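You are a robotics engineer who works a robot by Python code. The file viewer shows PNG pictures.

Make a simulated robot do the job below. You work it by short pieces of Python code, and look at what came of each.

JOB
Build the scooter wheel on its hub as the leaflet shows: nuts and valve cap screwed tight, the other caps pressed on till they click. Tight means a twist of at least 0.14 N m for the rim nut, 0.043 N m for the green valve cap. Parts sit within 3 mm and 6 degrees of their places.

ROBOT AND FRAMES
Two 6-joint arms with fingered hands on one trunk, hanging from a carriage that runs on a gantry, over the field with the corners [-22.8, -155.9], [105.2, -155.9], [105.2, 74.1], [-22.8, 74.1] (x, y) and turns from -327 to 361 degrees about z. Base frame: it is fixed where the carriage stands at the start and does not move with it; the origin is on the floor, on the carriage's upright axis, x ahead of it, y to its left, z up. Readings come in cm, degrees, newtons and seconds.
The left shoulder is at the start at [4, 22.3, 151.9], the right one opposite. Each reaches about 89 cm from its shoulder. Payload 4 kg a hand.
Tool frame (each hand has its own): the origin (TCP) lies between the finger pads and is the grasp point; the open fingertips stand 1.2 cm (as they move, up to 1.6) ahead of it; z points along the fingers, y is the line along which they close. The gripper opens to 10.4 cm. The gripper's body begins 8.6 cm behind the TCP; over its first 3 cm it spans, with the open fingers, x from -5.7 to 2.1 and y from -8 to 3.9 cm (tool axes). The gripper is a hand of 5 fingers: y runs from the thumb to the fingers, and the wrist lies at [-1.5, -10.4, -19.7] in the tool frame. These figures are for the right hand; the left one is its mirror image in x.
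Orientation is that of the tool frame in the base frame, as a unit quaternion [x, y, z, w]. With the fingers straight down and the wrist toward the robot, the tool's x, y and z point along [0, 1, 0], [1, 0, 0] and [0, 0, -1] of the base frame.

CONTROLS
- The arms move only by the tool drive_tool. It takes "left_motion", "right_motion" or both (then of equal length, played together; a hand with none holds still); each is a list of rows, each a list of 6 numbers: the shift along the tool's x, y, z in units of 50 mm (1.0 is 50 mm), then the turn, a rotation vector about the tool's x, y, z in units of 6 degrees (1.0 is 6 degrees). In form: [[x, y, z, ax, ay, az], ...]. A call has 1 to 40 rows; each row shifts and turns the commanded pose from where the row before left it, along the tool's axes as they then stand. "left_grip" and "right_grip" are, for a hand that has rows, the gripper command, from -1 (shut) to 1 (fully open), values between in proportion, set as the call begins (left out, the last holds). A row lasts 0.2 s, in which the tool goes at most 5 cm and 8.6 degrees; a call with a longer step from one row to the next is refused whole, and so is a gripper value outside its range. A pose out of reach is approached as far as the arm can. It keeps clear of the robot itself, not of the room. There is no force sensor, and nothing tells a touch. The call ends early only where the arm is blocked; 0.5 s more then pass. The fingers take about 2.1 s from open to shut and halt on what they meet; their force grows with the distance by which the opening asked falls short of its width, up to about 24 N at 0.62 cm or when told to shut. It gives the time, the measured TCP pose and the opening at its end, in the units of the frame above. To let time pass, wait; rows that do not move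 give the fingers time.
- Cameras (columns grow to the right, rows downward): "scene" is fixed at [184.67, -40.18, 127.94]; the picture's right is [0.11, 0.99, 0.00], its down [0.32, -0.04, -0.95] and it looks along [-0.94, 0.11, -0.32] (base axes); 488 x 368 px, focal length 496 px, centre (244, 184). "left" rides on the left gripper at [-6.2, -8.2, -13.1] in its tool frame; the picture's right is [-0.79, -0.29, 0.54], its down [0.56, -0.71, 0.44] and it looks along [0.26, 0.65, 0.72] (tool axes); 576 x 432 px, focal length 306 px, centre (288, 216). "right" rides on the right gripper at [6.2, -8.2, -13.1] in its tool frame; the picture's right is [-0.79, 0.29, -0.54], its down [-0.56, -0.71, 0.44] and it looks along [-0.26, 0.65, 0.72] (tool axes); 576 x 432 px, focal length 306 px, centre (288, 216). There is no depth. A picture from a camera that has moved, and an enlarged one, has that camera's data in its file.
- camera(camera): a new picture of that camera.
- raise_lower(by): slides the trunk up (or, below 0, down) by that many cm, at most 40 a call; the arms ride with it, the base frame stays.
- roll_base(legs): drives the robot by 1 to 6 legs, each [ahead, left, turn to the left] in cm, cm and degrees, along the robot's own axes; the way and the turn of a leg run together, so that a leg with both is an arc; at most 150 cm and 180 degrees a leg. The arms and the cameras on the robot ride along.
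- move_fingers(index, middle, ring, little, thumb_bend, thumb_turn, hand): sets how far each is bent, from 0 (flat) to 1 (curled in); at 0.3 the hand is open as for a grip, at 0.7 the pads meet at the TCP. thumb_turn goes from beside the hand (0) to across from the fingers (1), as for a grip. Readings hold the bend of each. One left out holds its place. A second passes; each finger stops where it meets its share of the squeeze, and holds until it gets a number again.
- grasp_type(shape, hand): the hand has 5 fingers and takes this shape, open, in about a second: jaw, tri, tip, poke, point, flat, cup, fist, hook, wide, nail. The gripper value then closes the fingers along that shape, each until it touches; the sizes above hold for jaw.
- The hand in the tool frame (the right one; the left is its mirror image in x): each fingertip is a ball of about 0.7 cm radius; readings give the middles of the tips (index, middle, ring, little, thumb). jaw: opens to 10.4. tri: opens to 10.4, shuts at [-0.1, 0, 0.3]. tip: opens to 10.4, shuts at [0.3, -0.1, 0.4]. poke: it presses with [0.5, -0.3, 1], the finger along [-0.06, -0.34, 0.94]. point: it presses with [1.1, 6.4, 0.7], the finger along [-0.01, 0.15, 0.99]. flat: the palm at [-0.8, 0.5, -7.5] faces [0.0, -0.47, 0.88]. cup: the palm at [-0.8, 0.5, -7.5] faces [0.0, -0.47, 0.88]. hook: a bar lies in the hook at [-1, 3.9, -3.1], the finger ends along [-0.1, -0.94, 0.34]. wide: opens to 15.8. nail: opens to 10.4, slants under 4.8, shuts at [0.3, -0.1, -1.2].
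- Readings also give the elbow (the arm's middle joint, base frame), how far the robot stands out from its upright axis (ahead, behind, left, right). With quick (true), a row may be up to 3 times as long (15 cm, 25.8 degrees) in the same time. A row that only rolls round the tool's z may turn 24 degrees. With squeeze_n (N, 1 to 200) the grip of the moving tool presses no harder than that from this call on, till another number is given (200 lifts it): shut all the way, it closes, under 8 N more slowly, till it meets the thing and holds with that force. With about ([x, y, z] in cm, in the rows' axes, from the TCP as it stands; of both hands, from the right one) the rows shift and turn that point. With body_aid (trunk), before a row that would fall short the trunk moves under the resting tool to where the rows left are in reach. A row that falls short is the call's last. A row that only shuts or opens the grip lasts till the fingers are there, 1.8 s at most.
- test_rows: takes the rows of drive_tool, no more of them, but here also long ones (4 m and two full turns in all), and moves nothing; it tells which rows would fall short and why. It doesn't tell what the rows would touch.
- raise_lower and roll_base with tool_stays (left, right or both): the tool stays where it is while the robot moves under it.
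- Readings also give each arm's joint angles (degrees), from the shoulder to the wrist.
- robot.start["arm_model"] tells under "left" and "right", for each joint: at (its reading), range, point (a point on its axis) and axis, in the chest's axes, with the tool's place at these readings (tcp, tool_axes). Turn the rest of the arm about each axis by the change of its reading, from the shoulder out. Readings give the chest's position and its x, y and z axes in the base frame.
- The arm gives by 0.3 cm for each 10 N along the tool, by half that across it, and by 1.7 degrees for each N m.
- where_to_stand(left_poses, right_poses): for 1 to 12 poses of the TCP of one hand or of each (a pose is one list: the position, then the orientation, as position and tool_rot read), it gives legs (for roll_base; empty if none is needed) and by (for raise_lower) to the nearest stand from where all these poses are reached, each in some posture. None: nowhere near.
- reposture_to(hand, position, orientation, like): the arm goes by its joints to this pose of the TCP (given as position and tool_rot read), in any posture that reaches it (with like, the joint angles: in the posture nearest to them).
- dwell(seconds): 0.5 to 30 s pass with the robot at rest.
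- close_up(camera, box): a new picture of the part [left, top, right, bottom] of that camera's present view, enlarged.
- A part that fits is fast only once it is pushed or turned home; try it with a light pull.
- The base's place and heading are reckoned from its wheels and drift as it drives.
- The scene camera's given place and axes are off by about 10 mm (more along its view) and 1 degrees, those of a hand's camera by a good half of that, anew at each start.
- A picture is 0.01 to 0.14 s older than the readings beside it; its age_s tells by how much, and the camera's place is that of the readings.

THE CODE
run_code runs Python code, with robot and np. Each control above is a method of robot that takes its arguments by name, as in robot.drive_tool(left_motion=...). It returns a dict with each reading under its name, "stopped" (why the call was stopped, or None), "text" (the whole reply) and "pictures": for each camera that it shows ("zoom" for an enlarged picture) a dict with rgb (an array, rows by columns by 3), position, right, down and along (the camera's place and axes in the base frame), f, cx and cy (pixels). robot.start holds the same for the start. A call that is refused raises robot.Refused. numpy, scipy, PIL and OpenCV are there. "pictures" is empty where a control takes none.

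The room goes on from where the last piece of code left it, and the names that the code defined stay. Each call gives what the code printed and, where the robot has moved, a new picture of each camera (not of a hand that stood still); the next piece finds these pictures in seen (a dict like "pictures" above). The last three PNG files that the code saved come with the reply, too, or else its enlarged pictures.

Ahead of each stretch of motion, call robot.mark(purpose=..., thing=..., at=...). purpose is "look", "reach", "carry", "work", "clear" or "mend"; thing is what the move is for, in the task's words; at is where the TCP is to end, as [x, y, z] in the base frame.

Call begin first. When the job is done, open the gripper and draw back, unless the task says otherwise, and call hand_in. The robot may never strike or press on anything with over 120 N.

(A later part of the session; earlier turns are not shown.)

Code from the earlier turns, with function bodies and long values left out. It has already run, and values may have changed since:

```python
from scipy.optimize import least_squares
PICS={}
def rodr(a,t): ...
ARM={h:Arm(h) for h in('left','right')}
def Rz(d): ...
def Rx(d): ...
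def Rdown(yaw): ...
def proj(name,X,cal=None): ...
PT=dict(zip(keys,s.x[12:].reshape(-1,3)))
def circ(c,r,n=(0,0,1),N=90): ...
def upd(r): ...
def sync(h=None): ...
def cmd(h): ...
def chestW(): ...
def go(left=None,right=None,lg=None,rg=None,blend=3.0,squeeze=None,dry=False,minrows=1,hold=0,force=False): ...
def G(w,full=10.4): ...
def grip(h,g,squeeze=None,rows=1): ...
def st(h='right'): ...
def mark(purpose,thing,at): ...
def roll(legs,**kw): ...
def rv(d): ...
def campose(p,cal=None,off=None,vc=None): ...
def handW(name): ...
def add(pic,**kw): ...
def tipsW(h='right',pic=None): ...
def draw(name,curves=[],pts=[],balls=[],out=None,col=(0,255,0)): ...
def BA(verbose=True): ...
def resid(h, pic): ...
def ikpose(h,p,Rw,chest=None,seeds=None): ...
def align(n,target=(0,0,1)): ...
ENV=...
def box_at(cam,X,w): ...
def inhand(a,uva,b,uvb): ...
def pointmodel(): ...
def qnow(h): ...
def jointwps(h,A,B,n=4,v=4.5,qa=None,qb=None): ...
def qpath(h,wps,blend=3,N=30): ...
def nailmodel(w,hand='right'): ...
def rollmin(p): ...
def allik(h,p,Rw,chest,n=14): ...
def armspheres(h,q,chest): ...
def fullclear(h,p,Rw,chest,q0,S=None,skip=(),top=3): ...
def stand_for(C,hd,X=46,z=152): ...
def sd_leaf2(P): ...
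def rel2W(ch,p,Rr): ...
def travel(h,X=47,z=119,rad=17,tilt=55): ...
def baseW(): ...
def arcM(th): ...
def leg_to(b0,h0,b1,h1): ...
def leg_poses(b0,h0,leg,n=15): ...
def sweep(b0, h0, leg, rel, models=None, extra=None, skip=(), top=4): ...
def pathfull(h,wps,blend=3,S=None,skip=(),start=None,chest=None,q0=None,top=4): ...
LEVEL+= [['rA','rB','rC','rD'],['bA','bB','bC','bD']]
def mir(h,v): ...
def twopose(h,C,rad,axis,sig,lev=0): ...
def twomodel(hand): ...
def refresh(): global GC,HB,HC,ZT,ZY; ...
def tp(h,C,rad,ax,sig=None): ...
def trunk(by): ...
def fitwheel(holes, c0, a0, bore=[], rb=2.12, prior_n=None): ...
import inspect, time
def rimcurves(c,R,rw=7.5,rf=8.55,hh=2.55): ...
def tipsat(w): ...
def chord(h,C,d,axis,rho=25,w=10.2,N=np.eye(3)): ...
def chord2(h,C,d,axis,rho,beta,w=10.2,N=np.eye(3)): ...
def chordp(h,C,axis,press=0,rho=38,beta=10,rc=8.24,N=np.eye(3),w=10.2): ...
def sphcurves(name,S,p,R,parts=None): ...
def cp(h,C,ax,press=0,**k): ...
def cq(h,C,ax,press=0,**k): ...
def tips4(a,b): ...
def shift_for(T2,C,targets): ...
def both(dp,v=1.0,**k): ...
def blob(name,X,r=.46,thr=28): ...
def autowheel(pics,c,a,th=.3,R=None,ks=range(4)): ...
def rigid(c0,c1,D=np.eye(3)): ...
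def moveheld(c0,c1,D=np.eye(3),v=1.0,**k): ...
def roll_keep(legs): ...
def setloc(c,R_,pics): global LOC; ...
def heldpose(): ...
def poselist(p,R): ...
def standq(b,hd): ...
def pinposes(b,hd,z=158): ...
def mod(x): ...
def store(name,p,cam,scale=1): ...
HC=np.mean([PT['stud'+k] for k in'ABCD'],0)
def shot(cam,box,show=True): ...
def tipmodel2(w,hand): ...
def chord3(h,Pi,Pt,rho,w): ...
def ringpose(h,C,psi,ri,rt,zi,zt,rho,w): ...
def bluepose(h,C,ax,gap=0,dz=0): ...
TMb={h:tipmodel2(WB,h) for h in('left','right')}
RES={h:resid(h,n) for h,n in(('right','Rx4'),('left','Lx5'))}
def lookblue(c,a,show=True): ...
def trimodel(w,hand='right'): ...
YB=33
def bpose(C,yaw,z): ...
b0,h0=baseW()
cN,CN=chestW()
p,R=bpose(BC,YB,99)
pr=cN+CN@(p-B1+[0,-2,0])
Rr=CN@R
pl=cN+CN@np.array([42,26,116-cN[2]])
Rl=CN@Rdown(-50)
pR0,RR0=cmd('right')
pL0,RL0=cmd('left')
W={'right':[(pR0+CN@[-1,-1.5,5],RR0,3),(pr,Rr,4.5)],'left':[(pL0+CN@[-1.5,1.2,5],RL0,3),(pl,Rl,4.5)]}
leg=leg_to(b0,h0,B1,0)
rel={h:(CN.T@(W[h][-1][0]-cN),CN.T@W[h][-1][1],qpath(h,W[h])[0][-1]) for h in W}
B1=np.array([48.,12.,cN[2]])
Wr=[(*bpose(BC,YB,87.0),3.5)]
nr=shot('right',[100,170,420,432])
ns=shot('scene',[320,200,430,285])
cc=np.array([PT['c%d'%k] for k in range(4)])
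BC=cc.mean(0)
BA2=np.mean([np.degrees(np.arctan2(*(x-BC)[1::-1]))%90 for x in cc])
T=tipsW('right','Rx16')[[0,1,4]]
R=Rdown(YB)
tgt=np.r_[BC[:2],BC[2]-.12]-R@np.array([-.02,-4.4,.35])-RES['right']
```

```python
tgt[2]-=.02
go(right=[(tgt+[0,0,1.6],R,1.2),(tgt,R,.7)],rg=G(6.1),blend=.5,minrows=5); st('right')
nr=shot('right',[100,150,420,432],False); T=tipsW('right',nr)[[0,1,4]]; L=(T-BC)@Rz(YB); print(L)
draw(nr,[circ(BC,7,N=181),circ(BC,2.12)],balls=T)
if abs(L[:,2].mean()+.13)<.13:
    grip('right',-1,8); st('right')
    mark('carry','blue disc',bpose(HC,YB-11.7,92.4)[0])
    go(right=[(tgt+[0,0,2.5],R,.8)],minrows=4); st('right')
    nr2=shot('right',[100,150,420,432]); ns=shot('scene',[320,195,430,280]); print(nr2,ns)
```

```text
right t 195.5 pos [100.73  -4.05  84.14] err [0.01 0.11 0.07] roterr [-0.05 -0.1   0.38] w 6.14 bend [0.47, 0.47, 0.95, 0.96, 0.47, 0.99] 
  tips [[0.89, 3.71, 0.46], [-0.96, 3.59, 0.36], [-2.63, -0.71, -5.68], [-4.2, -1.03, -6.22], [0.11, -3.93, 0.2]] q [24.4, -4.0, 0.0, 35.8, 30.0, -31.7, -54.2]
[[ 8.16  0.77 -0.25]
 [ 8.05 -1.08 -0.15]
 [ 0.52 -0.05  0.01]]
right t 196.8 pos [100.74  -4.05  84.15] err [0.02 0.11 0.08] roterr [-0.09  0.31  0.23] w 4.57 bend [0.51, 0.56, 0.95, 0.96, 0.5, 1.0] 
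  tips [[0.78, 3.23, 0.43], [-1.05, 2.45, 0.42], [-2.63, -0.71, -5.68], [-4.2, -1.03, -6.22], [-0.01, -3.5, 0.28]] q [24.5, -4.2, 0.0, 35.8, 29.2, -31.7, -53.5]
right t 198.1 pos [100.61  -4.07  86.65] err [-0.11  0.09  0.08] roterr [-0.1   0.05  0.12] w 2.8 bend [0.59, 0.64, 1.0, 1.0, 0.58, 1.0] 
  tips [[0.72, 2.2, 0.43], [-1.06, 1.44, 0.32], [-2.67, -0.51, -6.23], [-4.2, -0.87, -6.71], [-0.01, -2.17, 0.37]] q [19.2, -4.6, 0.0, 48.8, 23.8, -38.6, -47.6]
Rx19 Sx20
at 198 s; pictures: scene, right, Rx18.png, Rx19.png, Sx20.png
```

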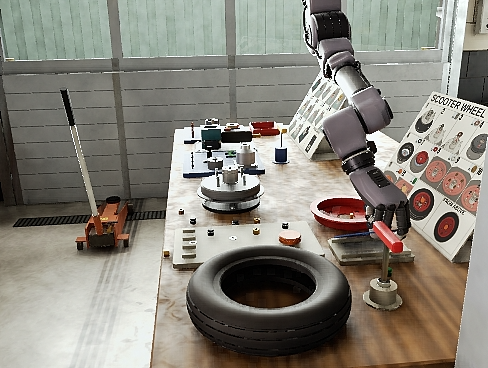

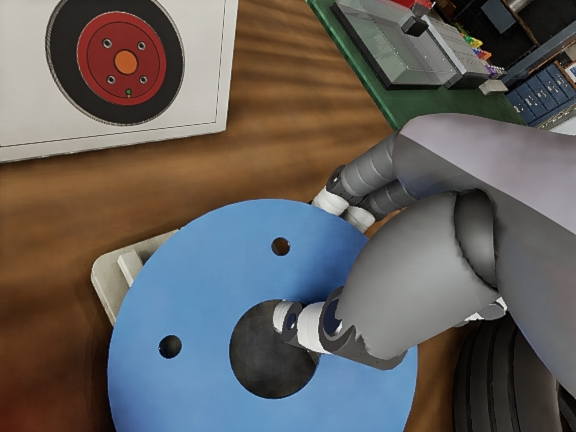

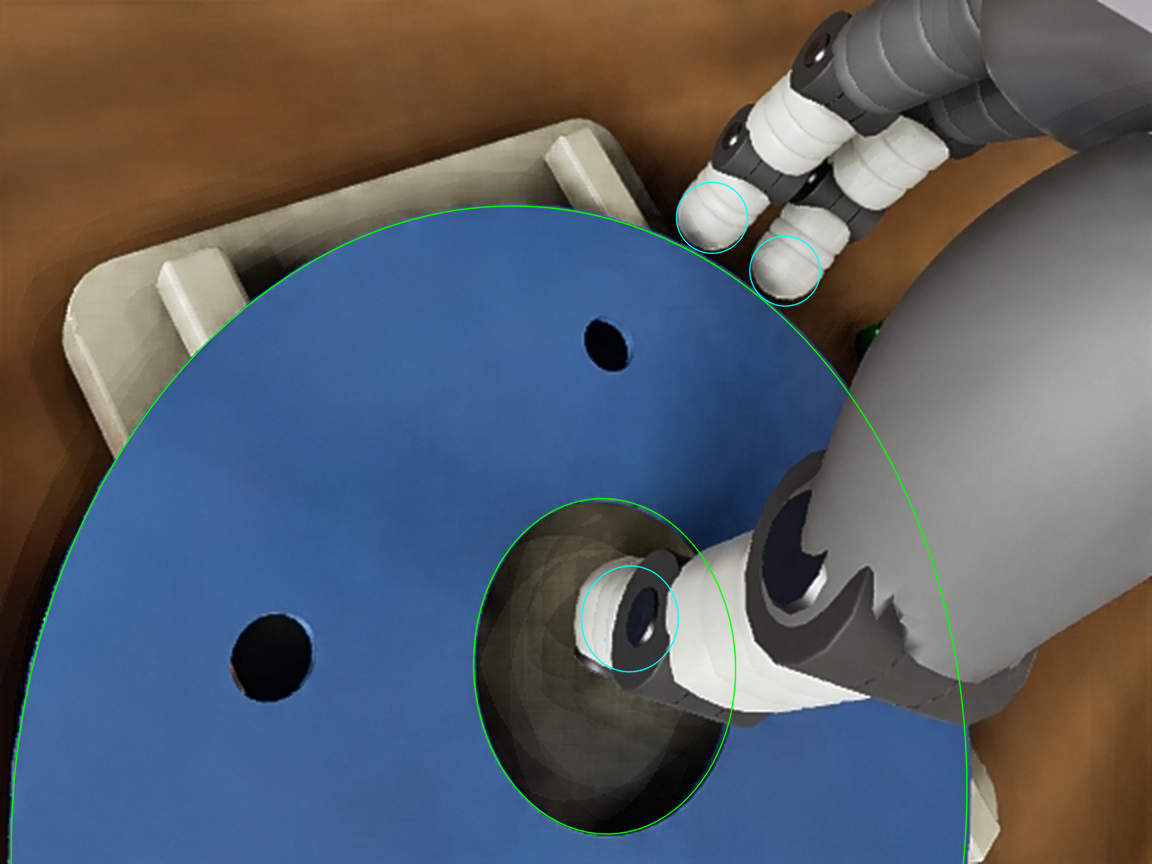

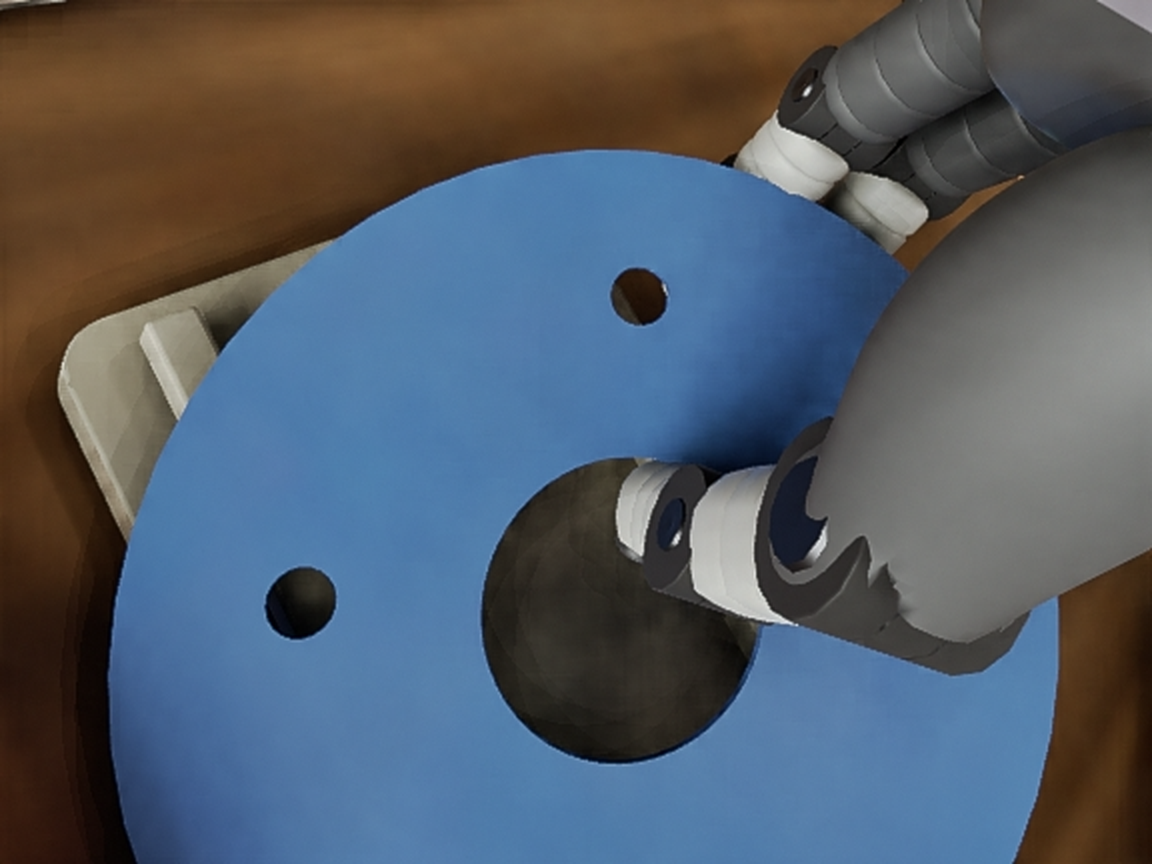

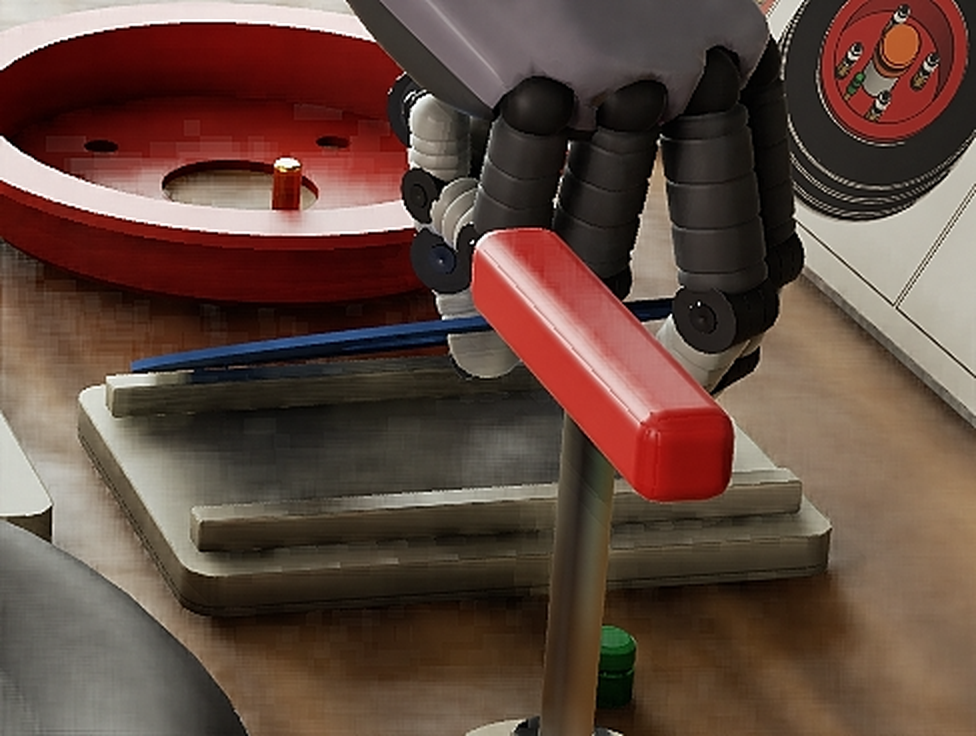

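```python
upd(robot.dwell(seconds=0.5)); st('right')
nr=shot('right',[90,170,440,432]); ns=shot('scene',[320,195,430,280]); nl=shot('left',[350,50,500,162]); print(nr,ns,nl)
```

```text
right t 198.6 pos [100.64  -4.07  86.66] err [-0.08  0.09  0.09] roterr [-0.1   0.05  0.12] w 2.47 bend [0.59, 0.66, 1.0, 1.0, 0.59, 1.0] 
  tips [[0.73, 2.08, 0.41], [-0.94, 1.38, 0.36], [-2.67, -0.51, -6.23], [-4.2, -0.87, -6.71], [-0.01, -2.17, 0.37]] q [19.2, -4.6, 0.0, 48.8, 23.8, -38.6, -47.6]
Rx21 Sx22 Lx23
at 199 s; pictures: scene, right, Rx21.png, Sx22.png, Lx23.png
```

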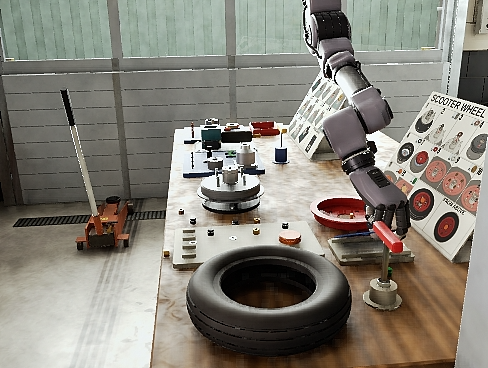

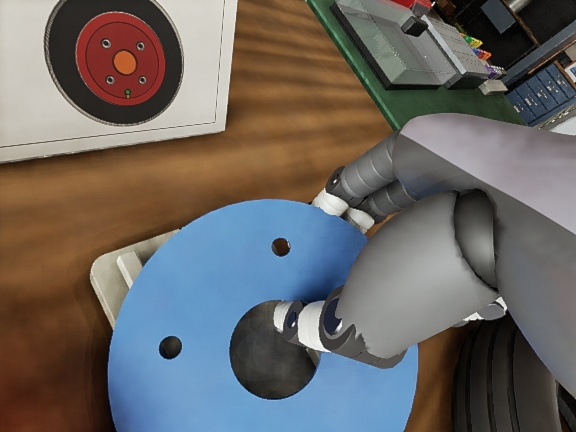

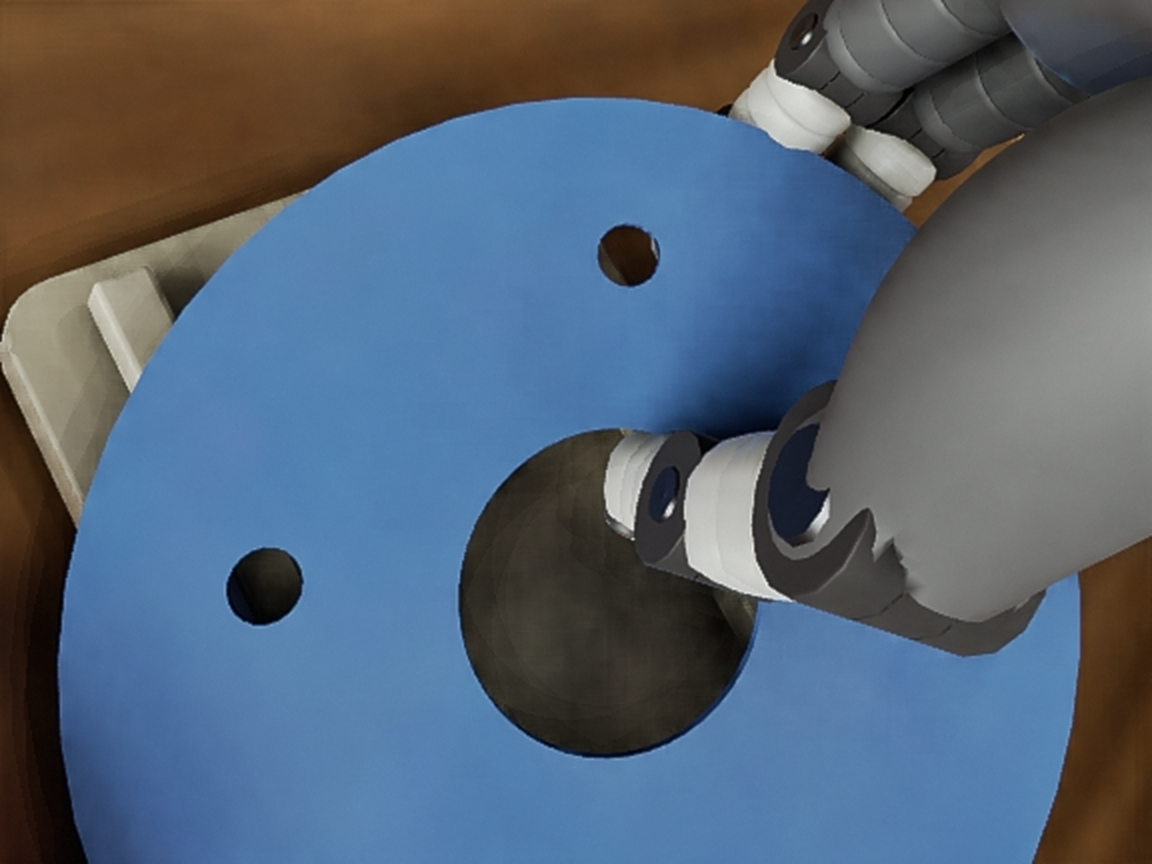

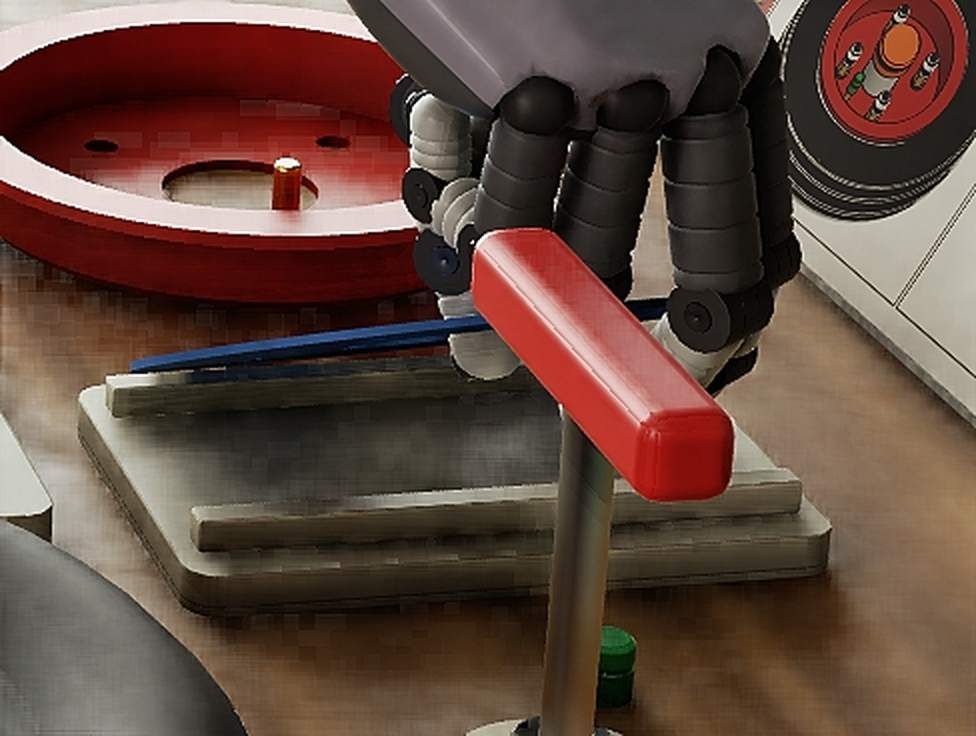

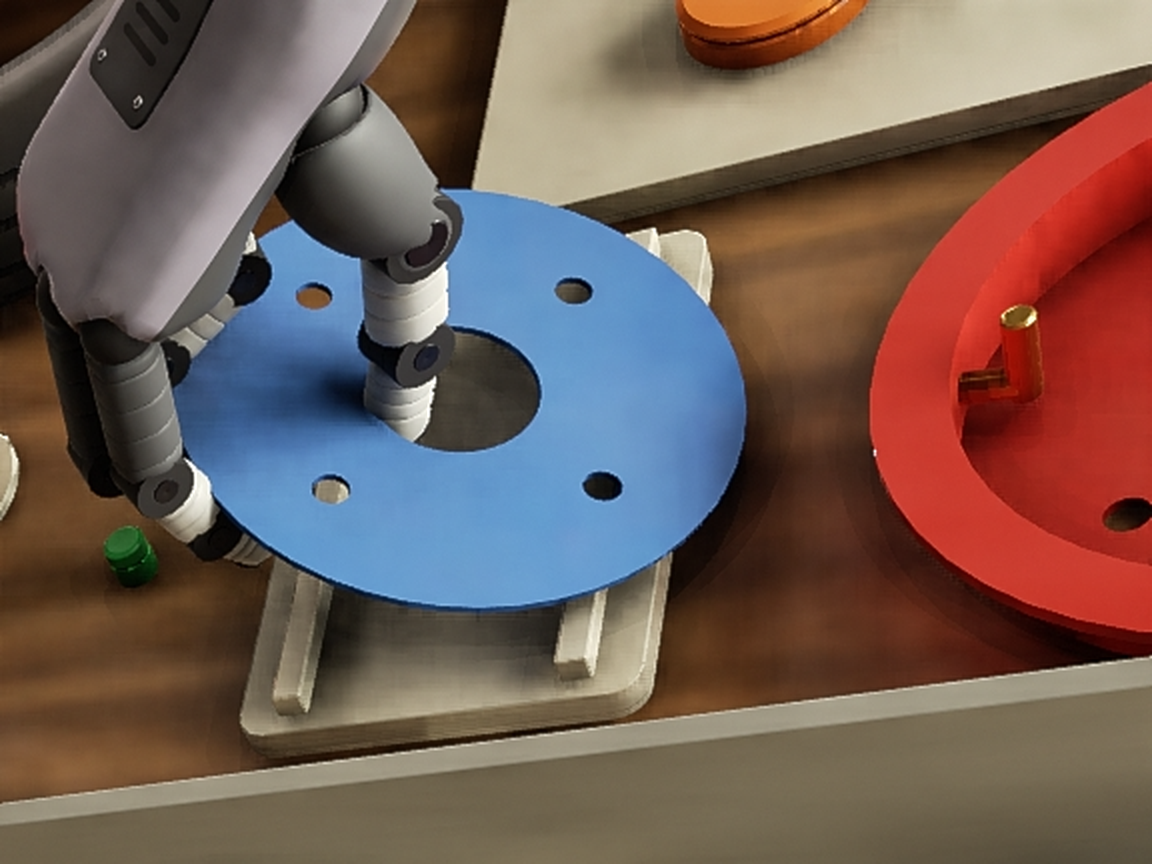

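```python
def fitdisc(holes,edges,c0,R0,Rout=7.0,Rb=2.12):
    def pose(x): return x[:3],rv(x[3:6])@R0
    def rs_(x):
        c,Rr=pose(x); r=[]
        for n,k,u_,v_ in holes:
            X=c+Rr@(4.6*np.array([np.cos(k*np.pi/2),np.sin(k*np.pi/2),0])); cc,_=campose(PICS[n]); s=np.linalg.norm(X-cc)/(PICS[n]['f']*PICS[n]['scale']); d=np.linalg.norm(X-cc)
            r+=list((proj(n,X)-[u_,v_])*s/max(.02,1.5*s,(.002*d if PICS[n]['cam']!='scene' else 0)))
        for n,rad,pts in edges:
            C=proj(n,circ(c,rad,Rr[:,2],361)); cc,_=campose(PICS[n]); d=np.linalg.norm(c-cc); s=d/(PICS[n]['f']*PICS[n]['scale'])
            for q in pts:
                i=min(np.argmin(((C-q)**2).sum(1)),len(C)-2); t=C[i+1]-C[i]; t/=np.linalg.norm(t); e=np.array(q)-C[i]; r.append((t[0]*e[1]-t[1]*e[0])*s/max(.03,2*s,(.003*d if PICS[n]['cam']!='scene' else 0)))
        return np.array(r)
    s=least_squares(rs_,np.r_[c0,0,0,0]); sd=np.sqrt(np.diag(np.linalg.pinv(s.jac.T@s.jac))); c,Rr=pose(s.x)
    print('disc',c,'n',Rr[:,2],'tilt',round(np.degrees(np.arccos(Rr[2,2])),1),'ang',round(np.degrees(np.arctan2(*(align(Rr[:,2])@Rr)[1::-1,0])),2),'+-',sd,'rms',round(float(np.sqrt(np.mean(s.fun**2))),2)); return c,Rr
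c,R_=fitdisc([('Rx21',0,629,255),('Rx21',1,265,586),('Lx23',0,331,488),('Lx23',1,603,485),('Lx23',2,574,290),('Lx23',3,314,295)],[('Rx21',7,[(590,97),(300,197),(140,380),(58,670),(1081,630),(880,200)]),('Rx21',2.12,[(459,600),(600,757),(615,429),(720,710)])],BC+[1,0,3],rodr([.54,-.84,0],.35)@Rz(56.7))
E=circ(c-.2*R_[:,2],7,R_[:,2]); print('lowest',E[E[:,2].argmin()],'rail gap',ENV['rails'](E).min())
p,H=handW('Rx21'); print(H.T@(c-p),H.T@R_[:,2])
```

```text
disc [97.44 -6.08 86.25] n [-0.46 -0.03  0.89] tilt 27.4 ang 58.09 +- [0.02 0.02 0.04 0.65 0.69 0.33] rms 0.59
lowest [91.33 -6.57 82.85] rail gap 0.2026979547164679
[ 0.08 -3.71  0.42] [ 0.23 -0.4  -0.89]
at 199 s; pictures: none, as the robot has not moved
```

```python
DL=(H.T@(c-p),H.T@R_)      # disc in the right hand
def flatpose(c,n,u,gam=0,r=5.9,h='left',pitch=0):
    # pinch point r out along u (unit, in the disc's plane); thumb on the n side
    z=rodr(n,np.radians(gam))@(-u); y=-np.array(n); R=np.c_[np.cross(y,z),y,z]@Rx(pitch)
    return c+r*u-.1*np.array(n)-R@mir(h,[-.05,-.05,.33]),R
def margin(q,h):
    a=ARM[h]; m=np.minimum(q-a.rng[:,0],a.rng[:,1]-q); return min((q[1]-rollmin(q[0]))*3,m[[0,3,4,5]].min(),q[2]-22,abs(q[4])-8)
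def selfclear(Sa,pa,Ra,Sb,pb,Rb):
    A=np.vstack(list(Sa.values())); B=np.vstack(list(Sb.values()))
    return (np.linalg.norm((pa+A[:,:3]@Ra.T)[:,None]-(pb+B[:,:3]@Rb.T)[None],axis=2)-A[:,3:]-B[:,3]).min()
SR=trimodel(3); SL=trimodel(3,'left'); rng_=np.random.default_rng(1); out=[]; t0=time.time()
s_=DL[1].T@np.array([0,1.,0]); s_[2]=0; s_/=np.linalg.norm(s_); s_ang=np.degrees(np.arctan2(s_[1],s_[0]))
while time.time()-t0<70:
    C=np.array([rng_.uniform(46,62),rng_.uniform(-12,6),rng_.uniform(-58,-42)])
    yaw=rng_.uniform(-100,60); tl=rng_.uniform(0,45); td=rng_.uniform(-180,180)
    Rd=rodr(Rz(td)[:,1],np.radians(tl))@Rz(yaw-s_ang)
    Rr=Rd@DL[1].T; pr=C-Rr@DL[0]
    qr,e=ARM['right'].ik(pr,Rr,[20,0,70,20,-60,-20],25)
    if e>.05 or margin(qr,'right')<5: continue
    for az in(80,110,140):
        n=Rd[:,2]; u=Rz(az)[:,0]; u=u-n*(u@n); u/=np.linalg.norm(u)
        for gam in(0,):
            pl,Rl=flatpose(C,n,u,gam); ql,e=ARM['left'].ik(pl,Rl,[10,0,75,50,-50,60],25)
            if e>.05: continue
            m=min(margin(qr,'right'),margin(ql,'left'))
            if m>3: out.append((round(m,1),round(selfclear(SR,pr,Rr,SL,pl,Rl),1),C.round(),round(yaw),round(tl),round(td),az,qr.round(),ql.round()))
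print(len(out))
for o in sorted(out,key=lambda o:-o[0])[:14]: print(o)
print()
for o in sorted([o for o in out if o[4]<22],key=lambda o:-o[0])[:8]: print(o)
```

```text
145
(np.float64(18.7), np.float64(3.4), array([ 59., -11., -43.]), 15, 8, -106, 80, array([ 43.,  -9.,  54.,  15., -83.,  -2.]), array([ 47., -13.,  41.,  36., -88.,  88.]))
(np.float64(18.0), np.float64(3.7), array([ 61.,  -7., -46.]), 13, 22, -139, 80, array([ 37., -11.,  57.,  18., -66.,  -5.]), array([ 40., -12.,  51.,  28., -82.,  80.]))
(np.float64(16.6), np.float64(0.5), array([ 55.,  -9., -46.]), 45, 11, -78, 80, array([ 46., -11.,  43.,  20., -86., -30.]), array([ 40., -13.,  47.,  34., -93.,  90.]))
(np.float64(15.3), np.float64(2.1), array([ 49.,  -7., -54.]), 28, 15, -33, 80, array([ 39., -13.,  39.,  16., -80., -13.]), array([ 35.,  -9.,  40.,  39., -92.,  88.]))
(np.float64(15.2), np.float64(5.1), array([ 57.,  -2., -51.]), -25, 31, -96, 80, array([ 32., -10.,  52.,  27., -62.,  33.]), array([ 42., -13.,  47.,  12., -93.,  90.]))
(np.float64(15.1), np.float64(3.3), array([ 56.,  -7., -44.]), 14, 16, -64, 80, array([ 45., -10.,  47.,  21., -85.,   2.]), array([  45.,  -11.,   46.,   32., -100.,   96.]))
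(np.float64(14.2), np.float64(4.7), array([ 51.,  -1., -54.]), -11, 35, -77, 80, array([ 33.,  -9.,  43.,  36., -67.,  16.]), array([ 40., -13.,  44.,  12., -99.,  93.]))
(np.float64(13.9), np.float64(4.8), array([ 59., -11., -51.]), -9, 21, -152, 80, array([ 27.,  -8.,  64.,  12., -57.,  14.]), array([ 41., -14.,  38.,  33., -69.,  72.]))
(np.float64(13.8), np.float64(3.2), array([ 55.,  -1., -56.]), 18, 24, -110, 80, array([ 38., -12.,  36.,  31., -55., -18.]), array([ 33.,  -9.,  50.,  22., -82.,  81.]))
(np.float64(13.8), np.float64(1.8), array([ 54., -11., -42.]), 32, 4, -4, 80, array([ 42., -13.,  58.,   7., -95., -15.]), array([ 37., -12.,  54.,  44., -96.,  93.]))
(np.float64(13.5), np.float64(5.1), array([ 57., -11., -44.]), -26, 16, -76, 80, array([ 33.,  -6.,  68.,  14., -86.,  39.]), array([ 47., -16.,  42.,  28., -94.,  96.]))
(np.float64(13.5), np.float64(4.9), array([ 60.,   3., -45.]), -17, 35, -95, 80, array([ 40., -13.,  46.,  31., -62.,  26.]), array([  47.,  -10.,   50.,   11., -102.,   90.]))
(np.float64(13.5), np.float64(4.9), array([ 57.,  -7., -43.]), -14, 17, -86, 80, array([ 34., -11.,  68.,  13., -84.,  30.]), array([  42.,  -13.,   56.,   28., -101.,   95.]))
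(np.float64(13.4), np.float64(4.6), array([ 57., -11., -43.]), -1, 9, -55, 80, array([ 41.,  -9.,  56.,  11., -86.,  16.]), array([ 49., -12.,  35.,  39., -90.,  91.]))

(np.float64(18.7), np.float64(3.4), array([ 59., -11., -43.]), 15, 8, -106, 80, array([ 43.,  -9.,  54.,  15., -83.,  -2.]), array([ 47., -13.,  41.,  36., -88.,  88.]))
(np.float64(16.6), np.float64(0.5), array([ 55.,  -9., -46.]), 45, 11, -78, 80, array([ 46., -11.,  43.,  20., -86., -30.]), array([ 40., -13.,  47.,  34., -93.,  90.]))
(np.float64(15.3), np.float64(2.1), array([ 49.,  -7., -54.]), 28, 15, -33, 80, array([ 39., -13.,  39.,  16., -80., -13.]), array([ 35.,  -9.,  40.,  39., -92.,  88.]))
(np.float64(15.1), np.float64(3.3), array([ 56.,  -7., -44.]), 14, 16, -64, 80, array([ 45., -10.,  47.,  21., -85.,   2.]), array([  45.,  -11.,   46.,   32., -100.,   96.]))
(np.float64(13.9), np.float64(4.8), array([ 59., -11., -51.]), -9, 21, -152, 80, array([ 27.,  -8.,  64.,  12., -57.,  14.]), array([ 41., -14.,  38.,  33., -69.,  72.]))
(np.float64(13.8), np.float64(1.8), array([ 54., -11., -42.]), 32, 4, -4, 80, array([ 42., -13.,  58.,   7., -95., -15.]), array([ 37., -12.,  54.,  44., -96.,  93.]))
(np.float64(13.5), np.float64(5.1), array([ 57., -11., -44.]), -26, 16, -76, 80, array([ 33.,  -6.,  68.,  14., -86.,  39.]), array([ 47., -16.,  42.,  28., -94.,  96.]))
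(np.float64(13.5), np.float64(4.9), array([ 57.,  -7., -43.]), -14, 17, -86, 80, array([ 34., -11.,  68.,  13., -84.,  30.]), array([  42.,  -13.,   56.,   28., -101.,   95.]))
at 199 s; pictures: none, as the robot has not moved
```

```python
p,R=cmd('right')
go(right=[(p+[0,0,4],R,1.0)],minrows=5,hold=3); st('right')
nr=shot('right',[90,170,440,432]); nl=shot('left',[350,50,500,162]); print(nr,nl)
```

```text
right t 200.7 pos [100.51  -4.08  90.51] err [-0.21  0.08 -0.06] roterr [-0.05  0.16  0.12] w 1.04 bend [0.65, 0.7, 1.0, 1.0, 0.65, 1.0] 
  tips [[0.67, 1.3, 0.47], [-1.0, 0.7, 0.25], [-2.67, -0.51, -6.23], [-4.2, -0.87, -6.71], [-0.06, -1.5, 0.3]] q [14.5, -5.4, 0.0, 63.0, 19.1, -47.5, -42.4]
Rx24 Lx25
at 201 s; pictures: scene, right, Rx24.png, Lx25.png
```

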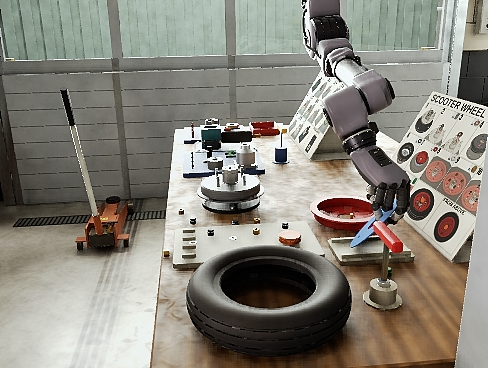

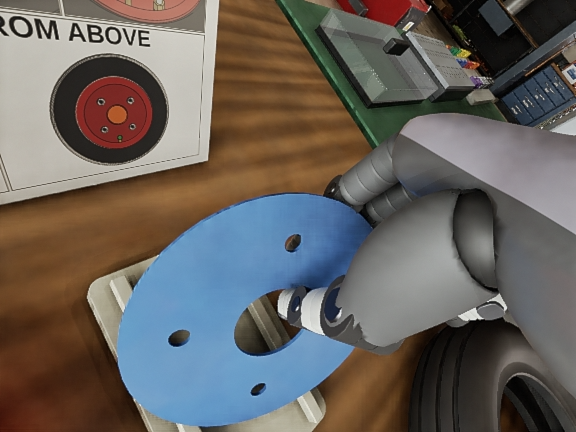

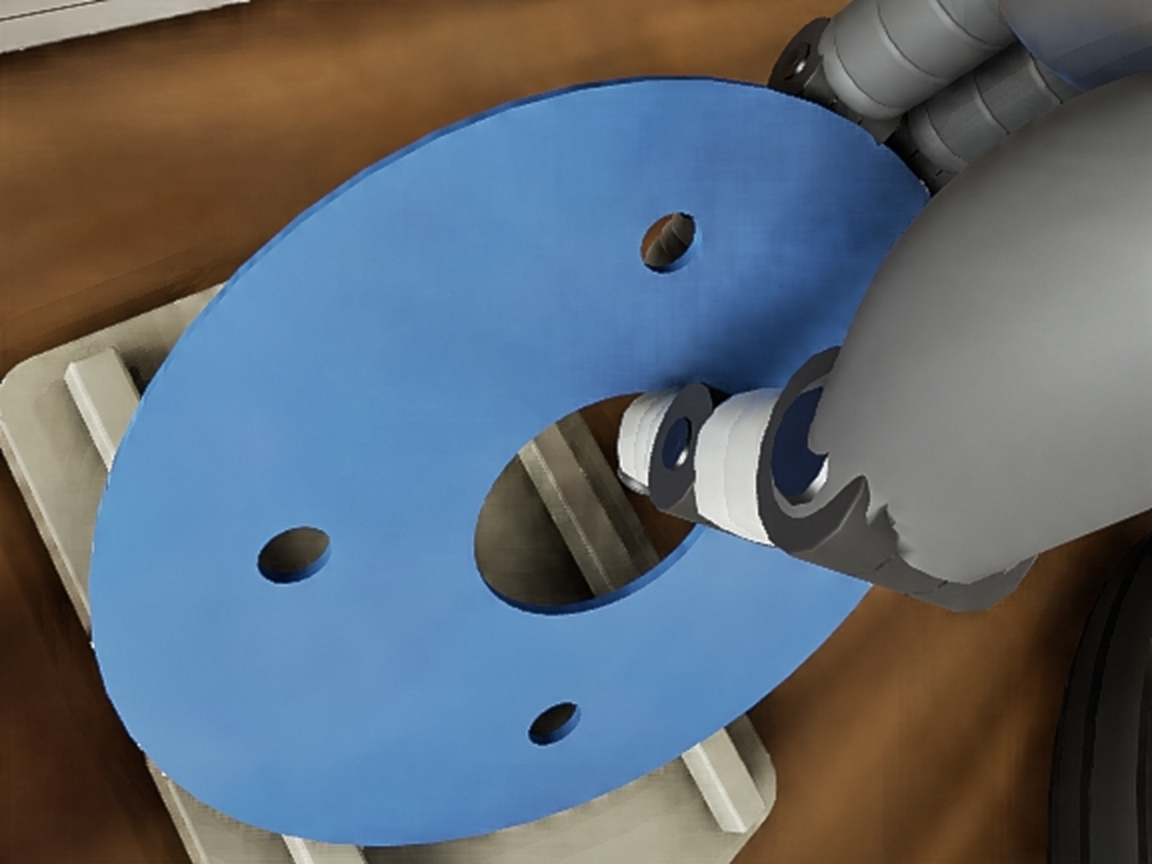

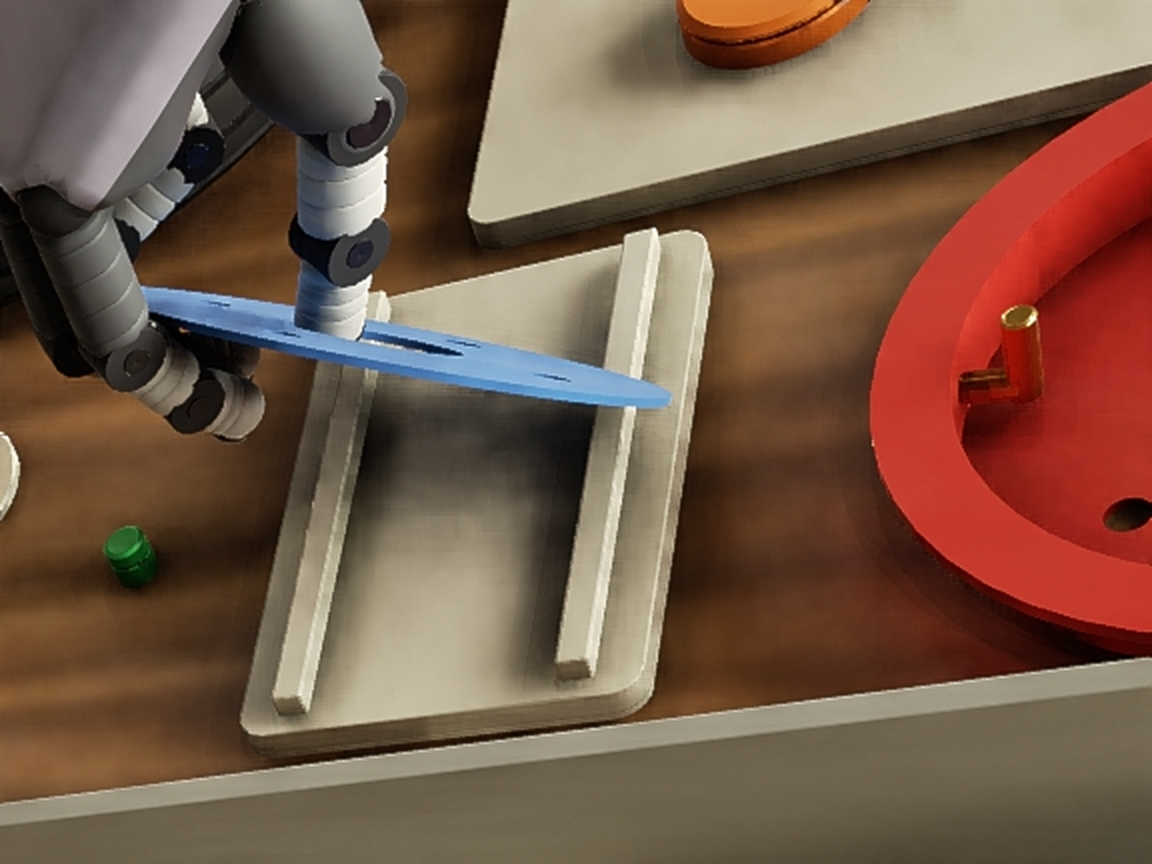

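```python
c,R_=fitdisc([('Rx24',0,669,239),('Rx24',1,293,551),('Rx24',2,553,719),('Lx25',0,286,334),('Lx25',1,553,377),('Lx25',2,463,343),('Lx25',3,217,302)],[('Rx24',7,[(89,610),(380,847),(200,800),(700,738),(850,610)]),('Rx24',2.12,[(476,545),(540,430),(620,396)])],c+[1,0,3],rodr([.9,-.4,0],.9)@Rz(56.7))
E=circ(c-.2*R_[:,2],7,R_[:,2]); print('lowest',E[E[:,2].argmin()],'rail gap',ENV['rails'](E).min(),ENV['rest'](E).min())
p,H=handW('Rx24'); print(H.T@(c-p),H.T@R_[:,2])
upd(robot.dwell(seconds=1.0)); st('right')
nr=shot('right',[90,170,440,432],False); ns=shot('scene',[320,180,430,265],False); print(nr,ns)
for n in(nr,ns): draw(n,[circ(c,7,R_[:,2],181),circ(c,2.12,R_[:,2])],balls=tipsW('right',nr)[[0,1,4]])
```

```text
disc [98.5  -5.28 89.07] n [-0.38 -0.66  0.64] tilt 49.9 ang 69.54 +- [0.02 0.01 0.05 0.25 0.35 0.25] rms 0.7
lowest [96.35 -9.07 83.59] rail gap 0.043454823125651375 0.6104832561694451
[ 0.12 -2.29  1.51] [-0.35 -0.68 -0.64]
right t 201.7 pos [100.53  -4.08  90.53] err [-0.19  0.08 -0.04] roterr [-0.1   0.05  0.38] w 0.66 bend [0.7, 0.71, 1.0, 1.0, 0.66, 1.0] 
  tips [[0.5, 0.9, 0.28], [-1.02, 0.54, 0.26], [-2.71, -0.43, -6.57], [-4.22, -0.72, -6.98], [0.02, -1.0, 0.14]] q [14.5, -5.4, 0.0, 63.0, 19.2, -47.5, -42.4]
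Rx26 Sx27
at 202 s; pictures: scene, right, Rx26.png, Sx27.png
```

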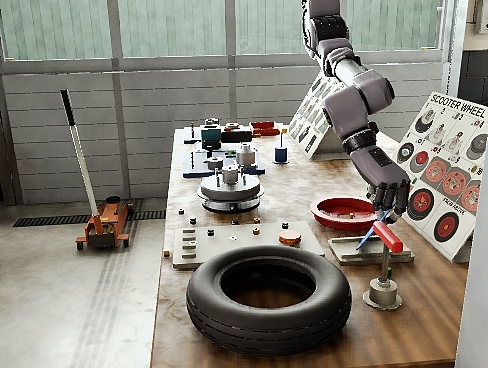

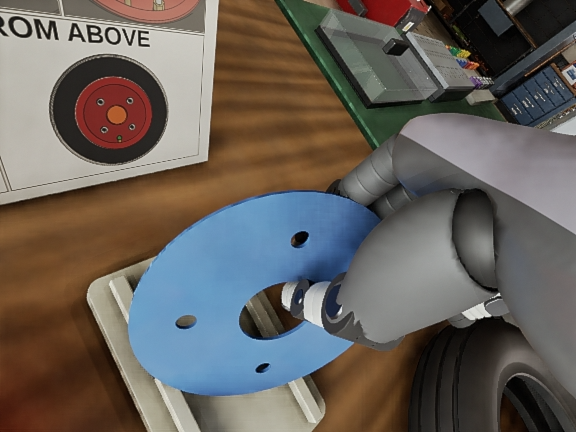

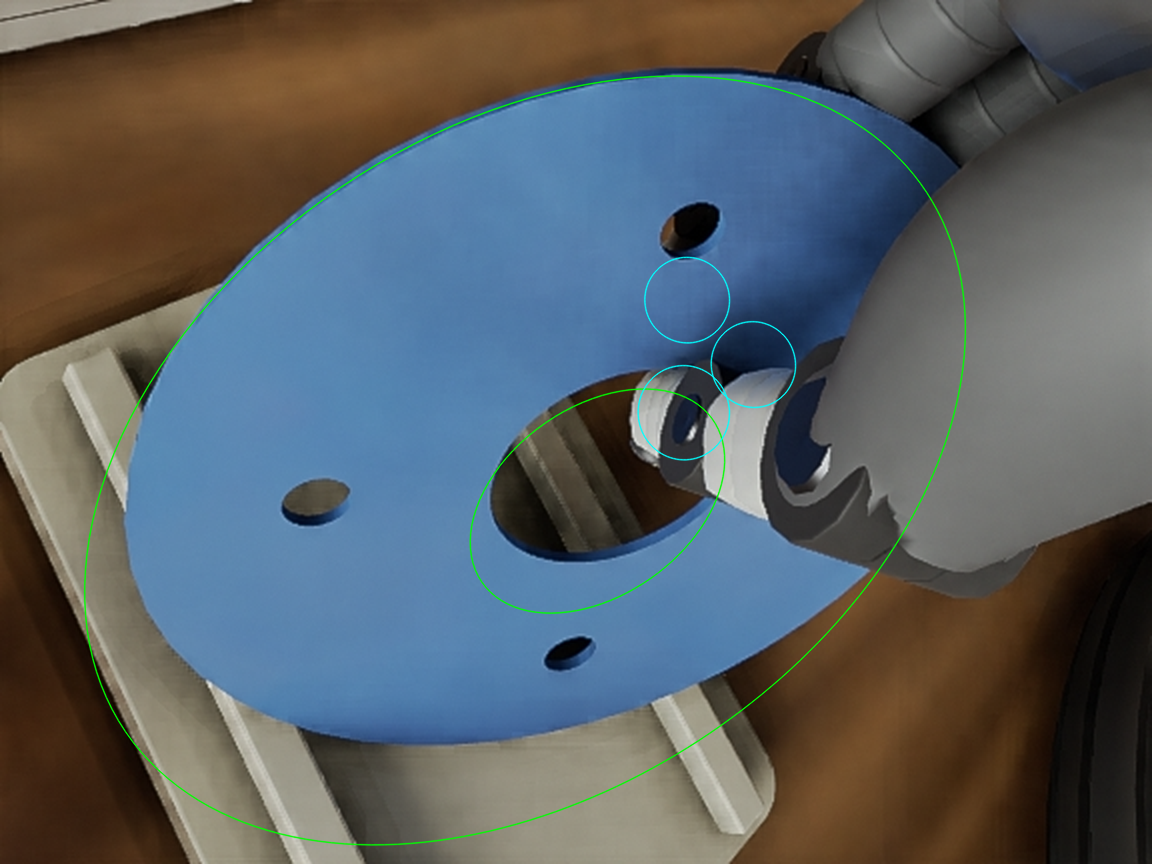

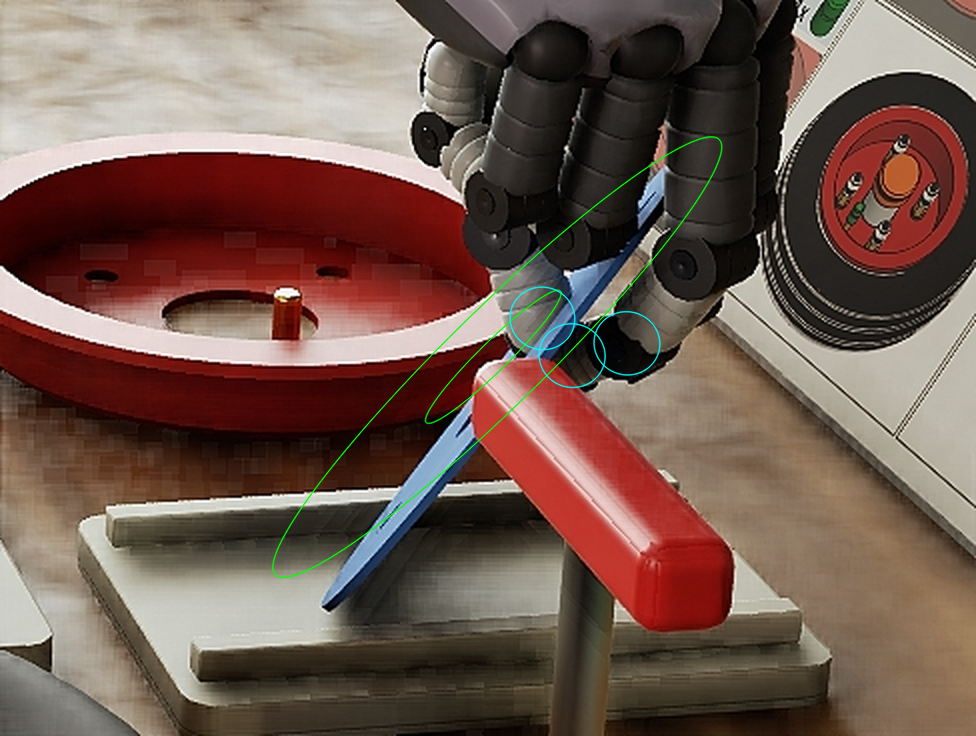

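```python
nl=shot('left',[370,60,470,135],False); print(nl)
c,R_=fitdisc([('Rx26',0,690,227),('Rx26',1,315,500),('Rx26',2,569,650)],[('Rx26',7,[(126,500),(430,744),(240,700),(700,678),(850,585),(150,615)]),('Rx26',2.12,[(490,490),(560,400),(630,372)]),('Sx27',7,[(324,603),(400,490),(450,425)])],c,R_)
E=circ(c-.2*R_[:,2],7,R_[:,2]); print('lowest',E[E[:,2].argmin()],'rail gap',ENV['rails'](E).min(),ENV['rest'](E).min())
p,H=handW('Rx26'); print(H.T@(c-p),H.T@R_[:,2]); T=tipsW('right','Rx26')[[0,1,4]]; print((T-c)@R_,np.linalg.norm(((T-c)@R_)[:,:2],axis=1))
for n in(nl,'Sx27'): draw(n,[circ(c,7,R_[:,2],181),circ(c,2.12,R_[:,2])],balls=T)
```

```text
Lx28
disc [99.05 -4.97 89.16] n [-0.47 -0.71  0.52] tilt 58.6 ang 70.68 +- [0.03 0.01 0.05 0.26 0.35 0.24] rms 0.59
lowest [96.95 -7.75 83.08] rail gap 0.07216755539579367 0.10004475206740437
[ 0.1  -1.68  1.44] [-0.33 -0.78 -0.52]
[[ 2.08 -1.2  -1.56]
 [ 1.31 -2.3  -0.75]
 [ 1.29 -0.68  0.17]] [2.4  2.65 1.46]
at 202 s; pictures: Lx28.png, Sx27.png
```

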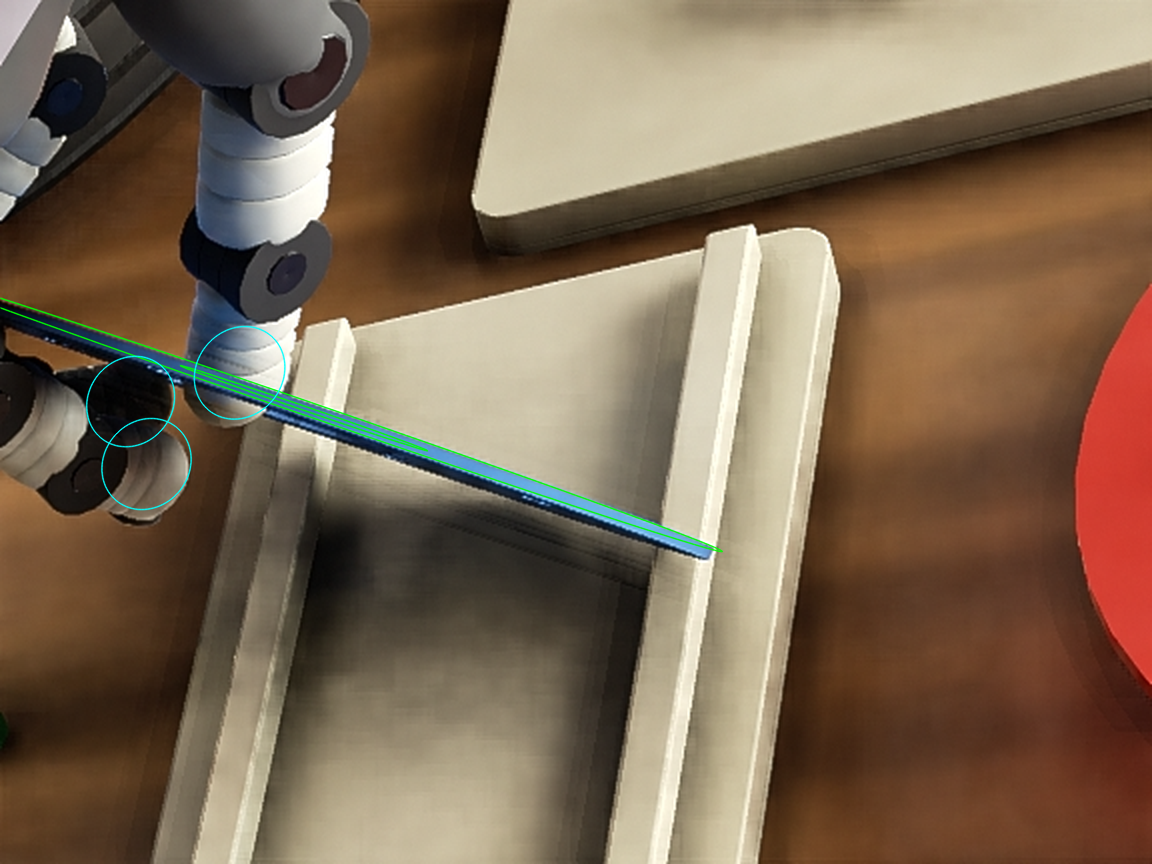

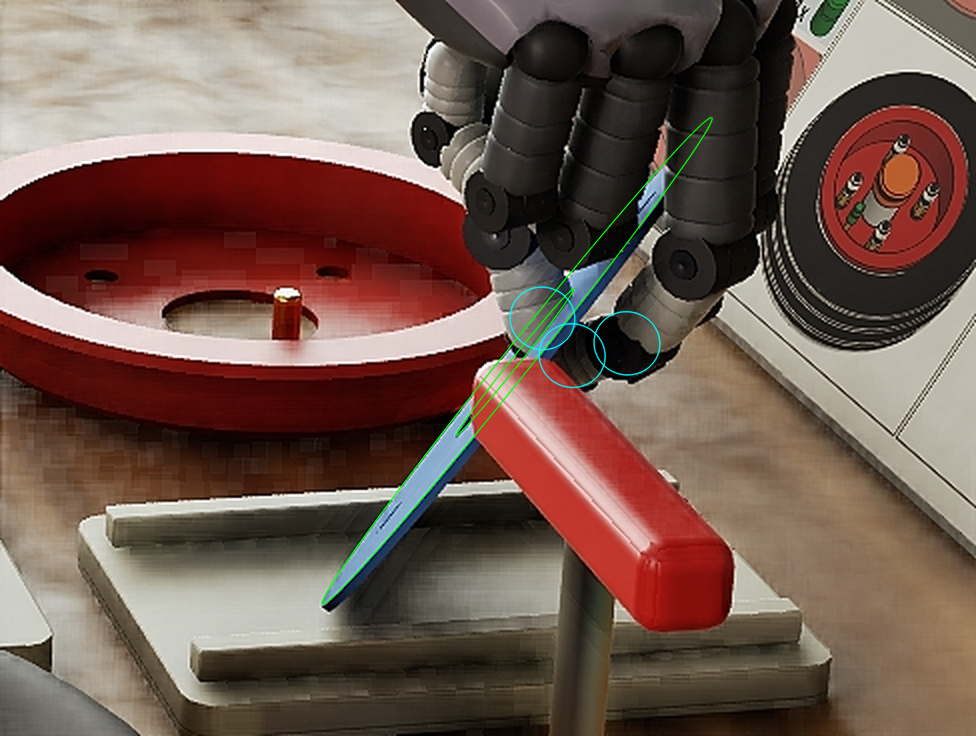

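```python
Lw=E[E[:,2].argmin()]; e_=-R_[:,2]*[1,1,0]; e_/=np.linalg.norm(e_); ye=np.degrees(np.arctan2(e_[1],e_[0])); print(Lw,ye)
p,R=cmd('right'); rsd=resid('right','Rx26')
pe=np.r_[Lw[:2]+.7*e_[:2],96.15]-rsd
Wr=[(p+[0,0,2.6]-.5*e_,Rdown(42),.6),(pe,Rdown(ye),.7)]
Q=pathfull('right',Wr,S=trimodel(3),blend=1.5,skip=('blue',))
mark('mend','blue disc',pe)
grip('right',G(3.0),8); st('right')
go(right=Wr,blend=1.5); st('right')
nr=shot('right',[120,150,440,400]); nl=shot('left',[370,50,470,125]); ns=shot('scene',[320,165,430,265]); print(nr,nl,ns)
```

```text
[96.95 -7.75 83.08] 56.37316844947904
right rows 20 ikerr 0 qmin [ 12.  -5.  63.  20. -71. -62.] qmax [ 15.   2.  79.  34. -48. -43.] [(3.94, 'curl', 'wrench'), (5.88, 'index', 'rails'), (6.03, 'middle', 'rails'), (7.77, 'middle', 'wrench')]
right t 203.2 pos [100.51  -4.08  90.51] err [-0.21  0.08 -0.06] roterr [-0.05  0.16  0.23] w 2.91 bend [0.59, 0.59, 0.95, 0.96, 0.58, 1.0] 
  tips [[0.64, 2.22, 0.44], [-1.06, 2.17, 0.45], [-2.59, -0.68, -5.57], [-4.19, -0.92, -6.09], [-0.03, -2.3, 0.23]] q [14.5, -5.4, 0.0, 63.0, 19.2, -47.5, -42.4]
right t 207.6 pos [97.56 -6.96 96.2 ] err [0.01 0.25 0.08] roterr [-0.14 -0.08  0.26] w 2.95 bend [0.58, 0.59, 0.95, 0.96, 0.58, 1.0] 
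  tips [[0.64, 2.22, 0.44], [-1.06, 2.17, 0.45], [-2.59, -0.68, -5.57], [-4.19, -0.92, -6.09], [-0.03, -2.3, 0.23]] q [11.8, 1.5, 0.0, 79.0, 33.4, -71.2, -62.0]
Rx29 Lx30 Sx31
at 208 s; pictures: scene, right, Rx29.png, Lx30.png, Sx31.png
```

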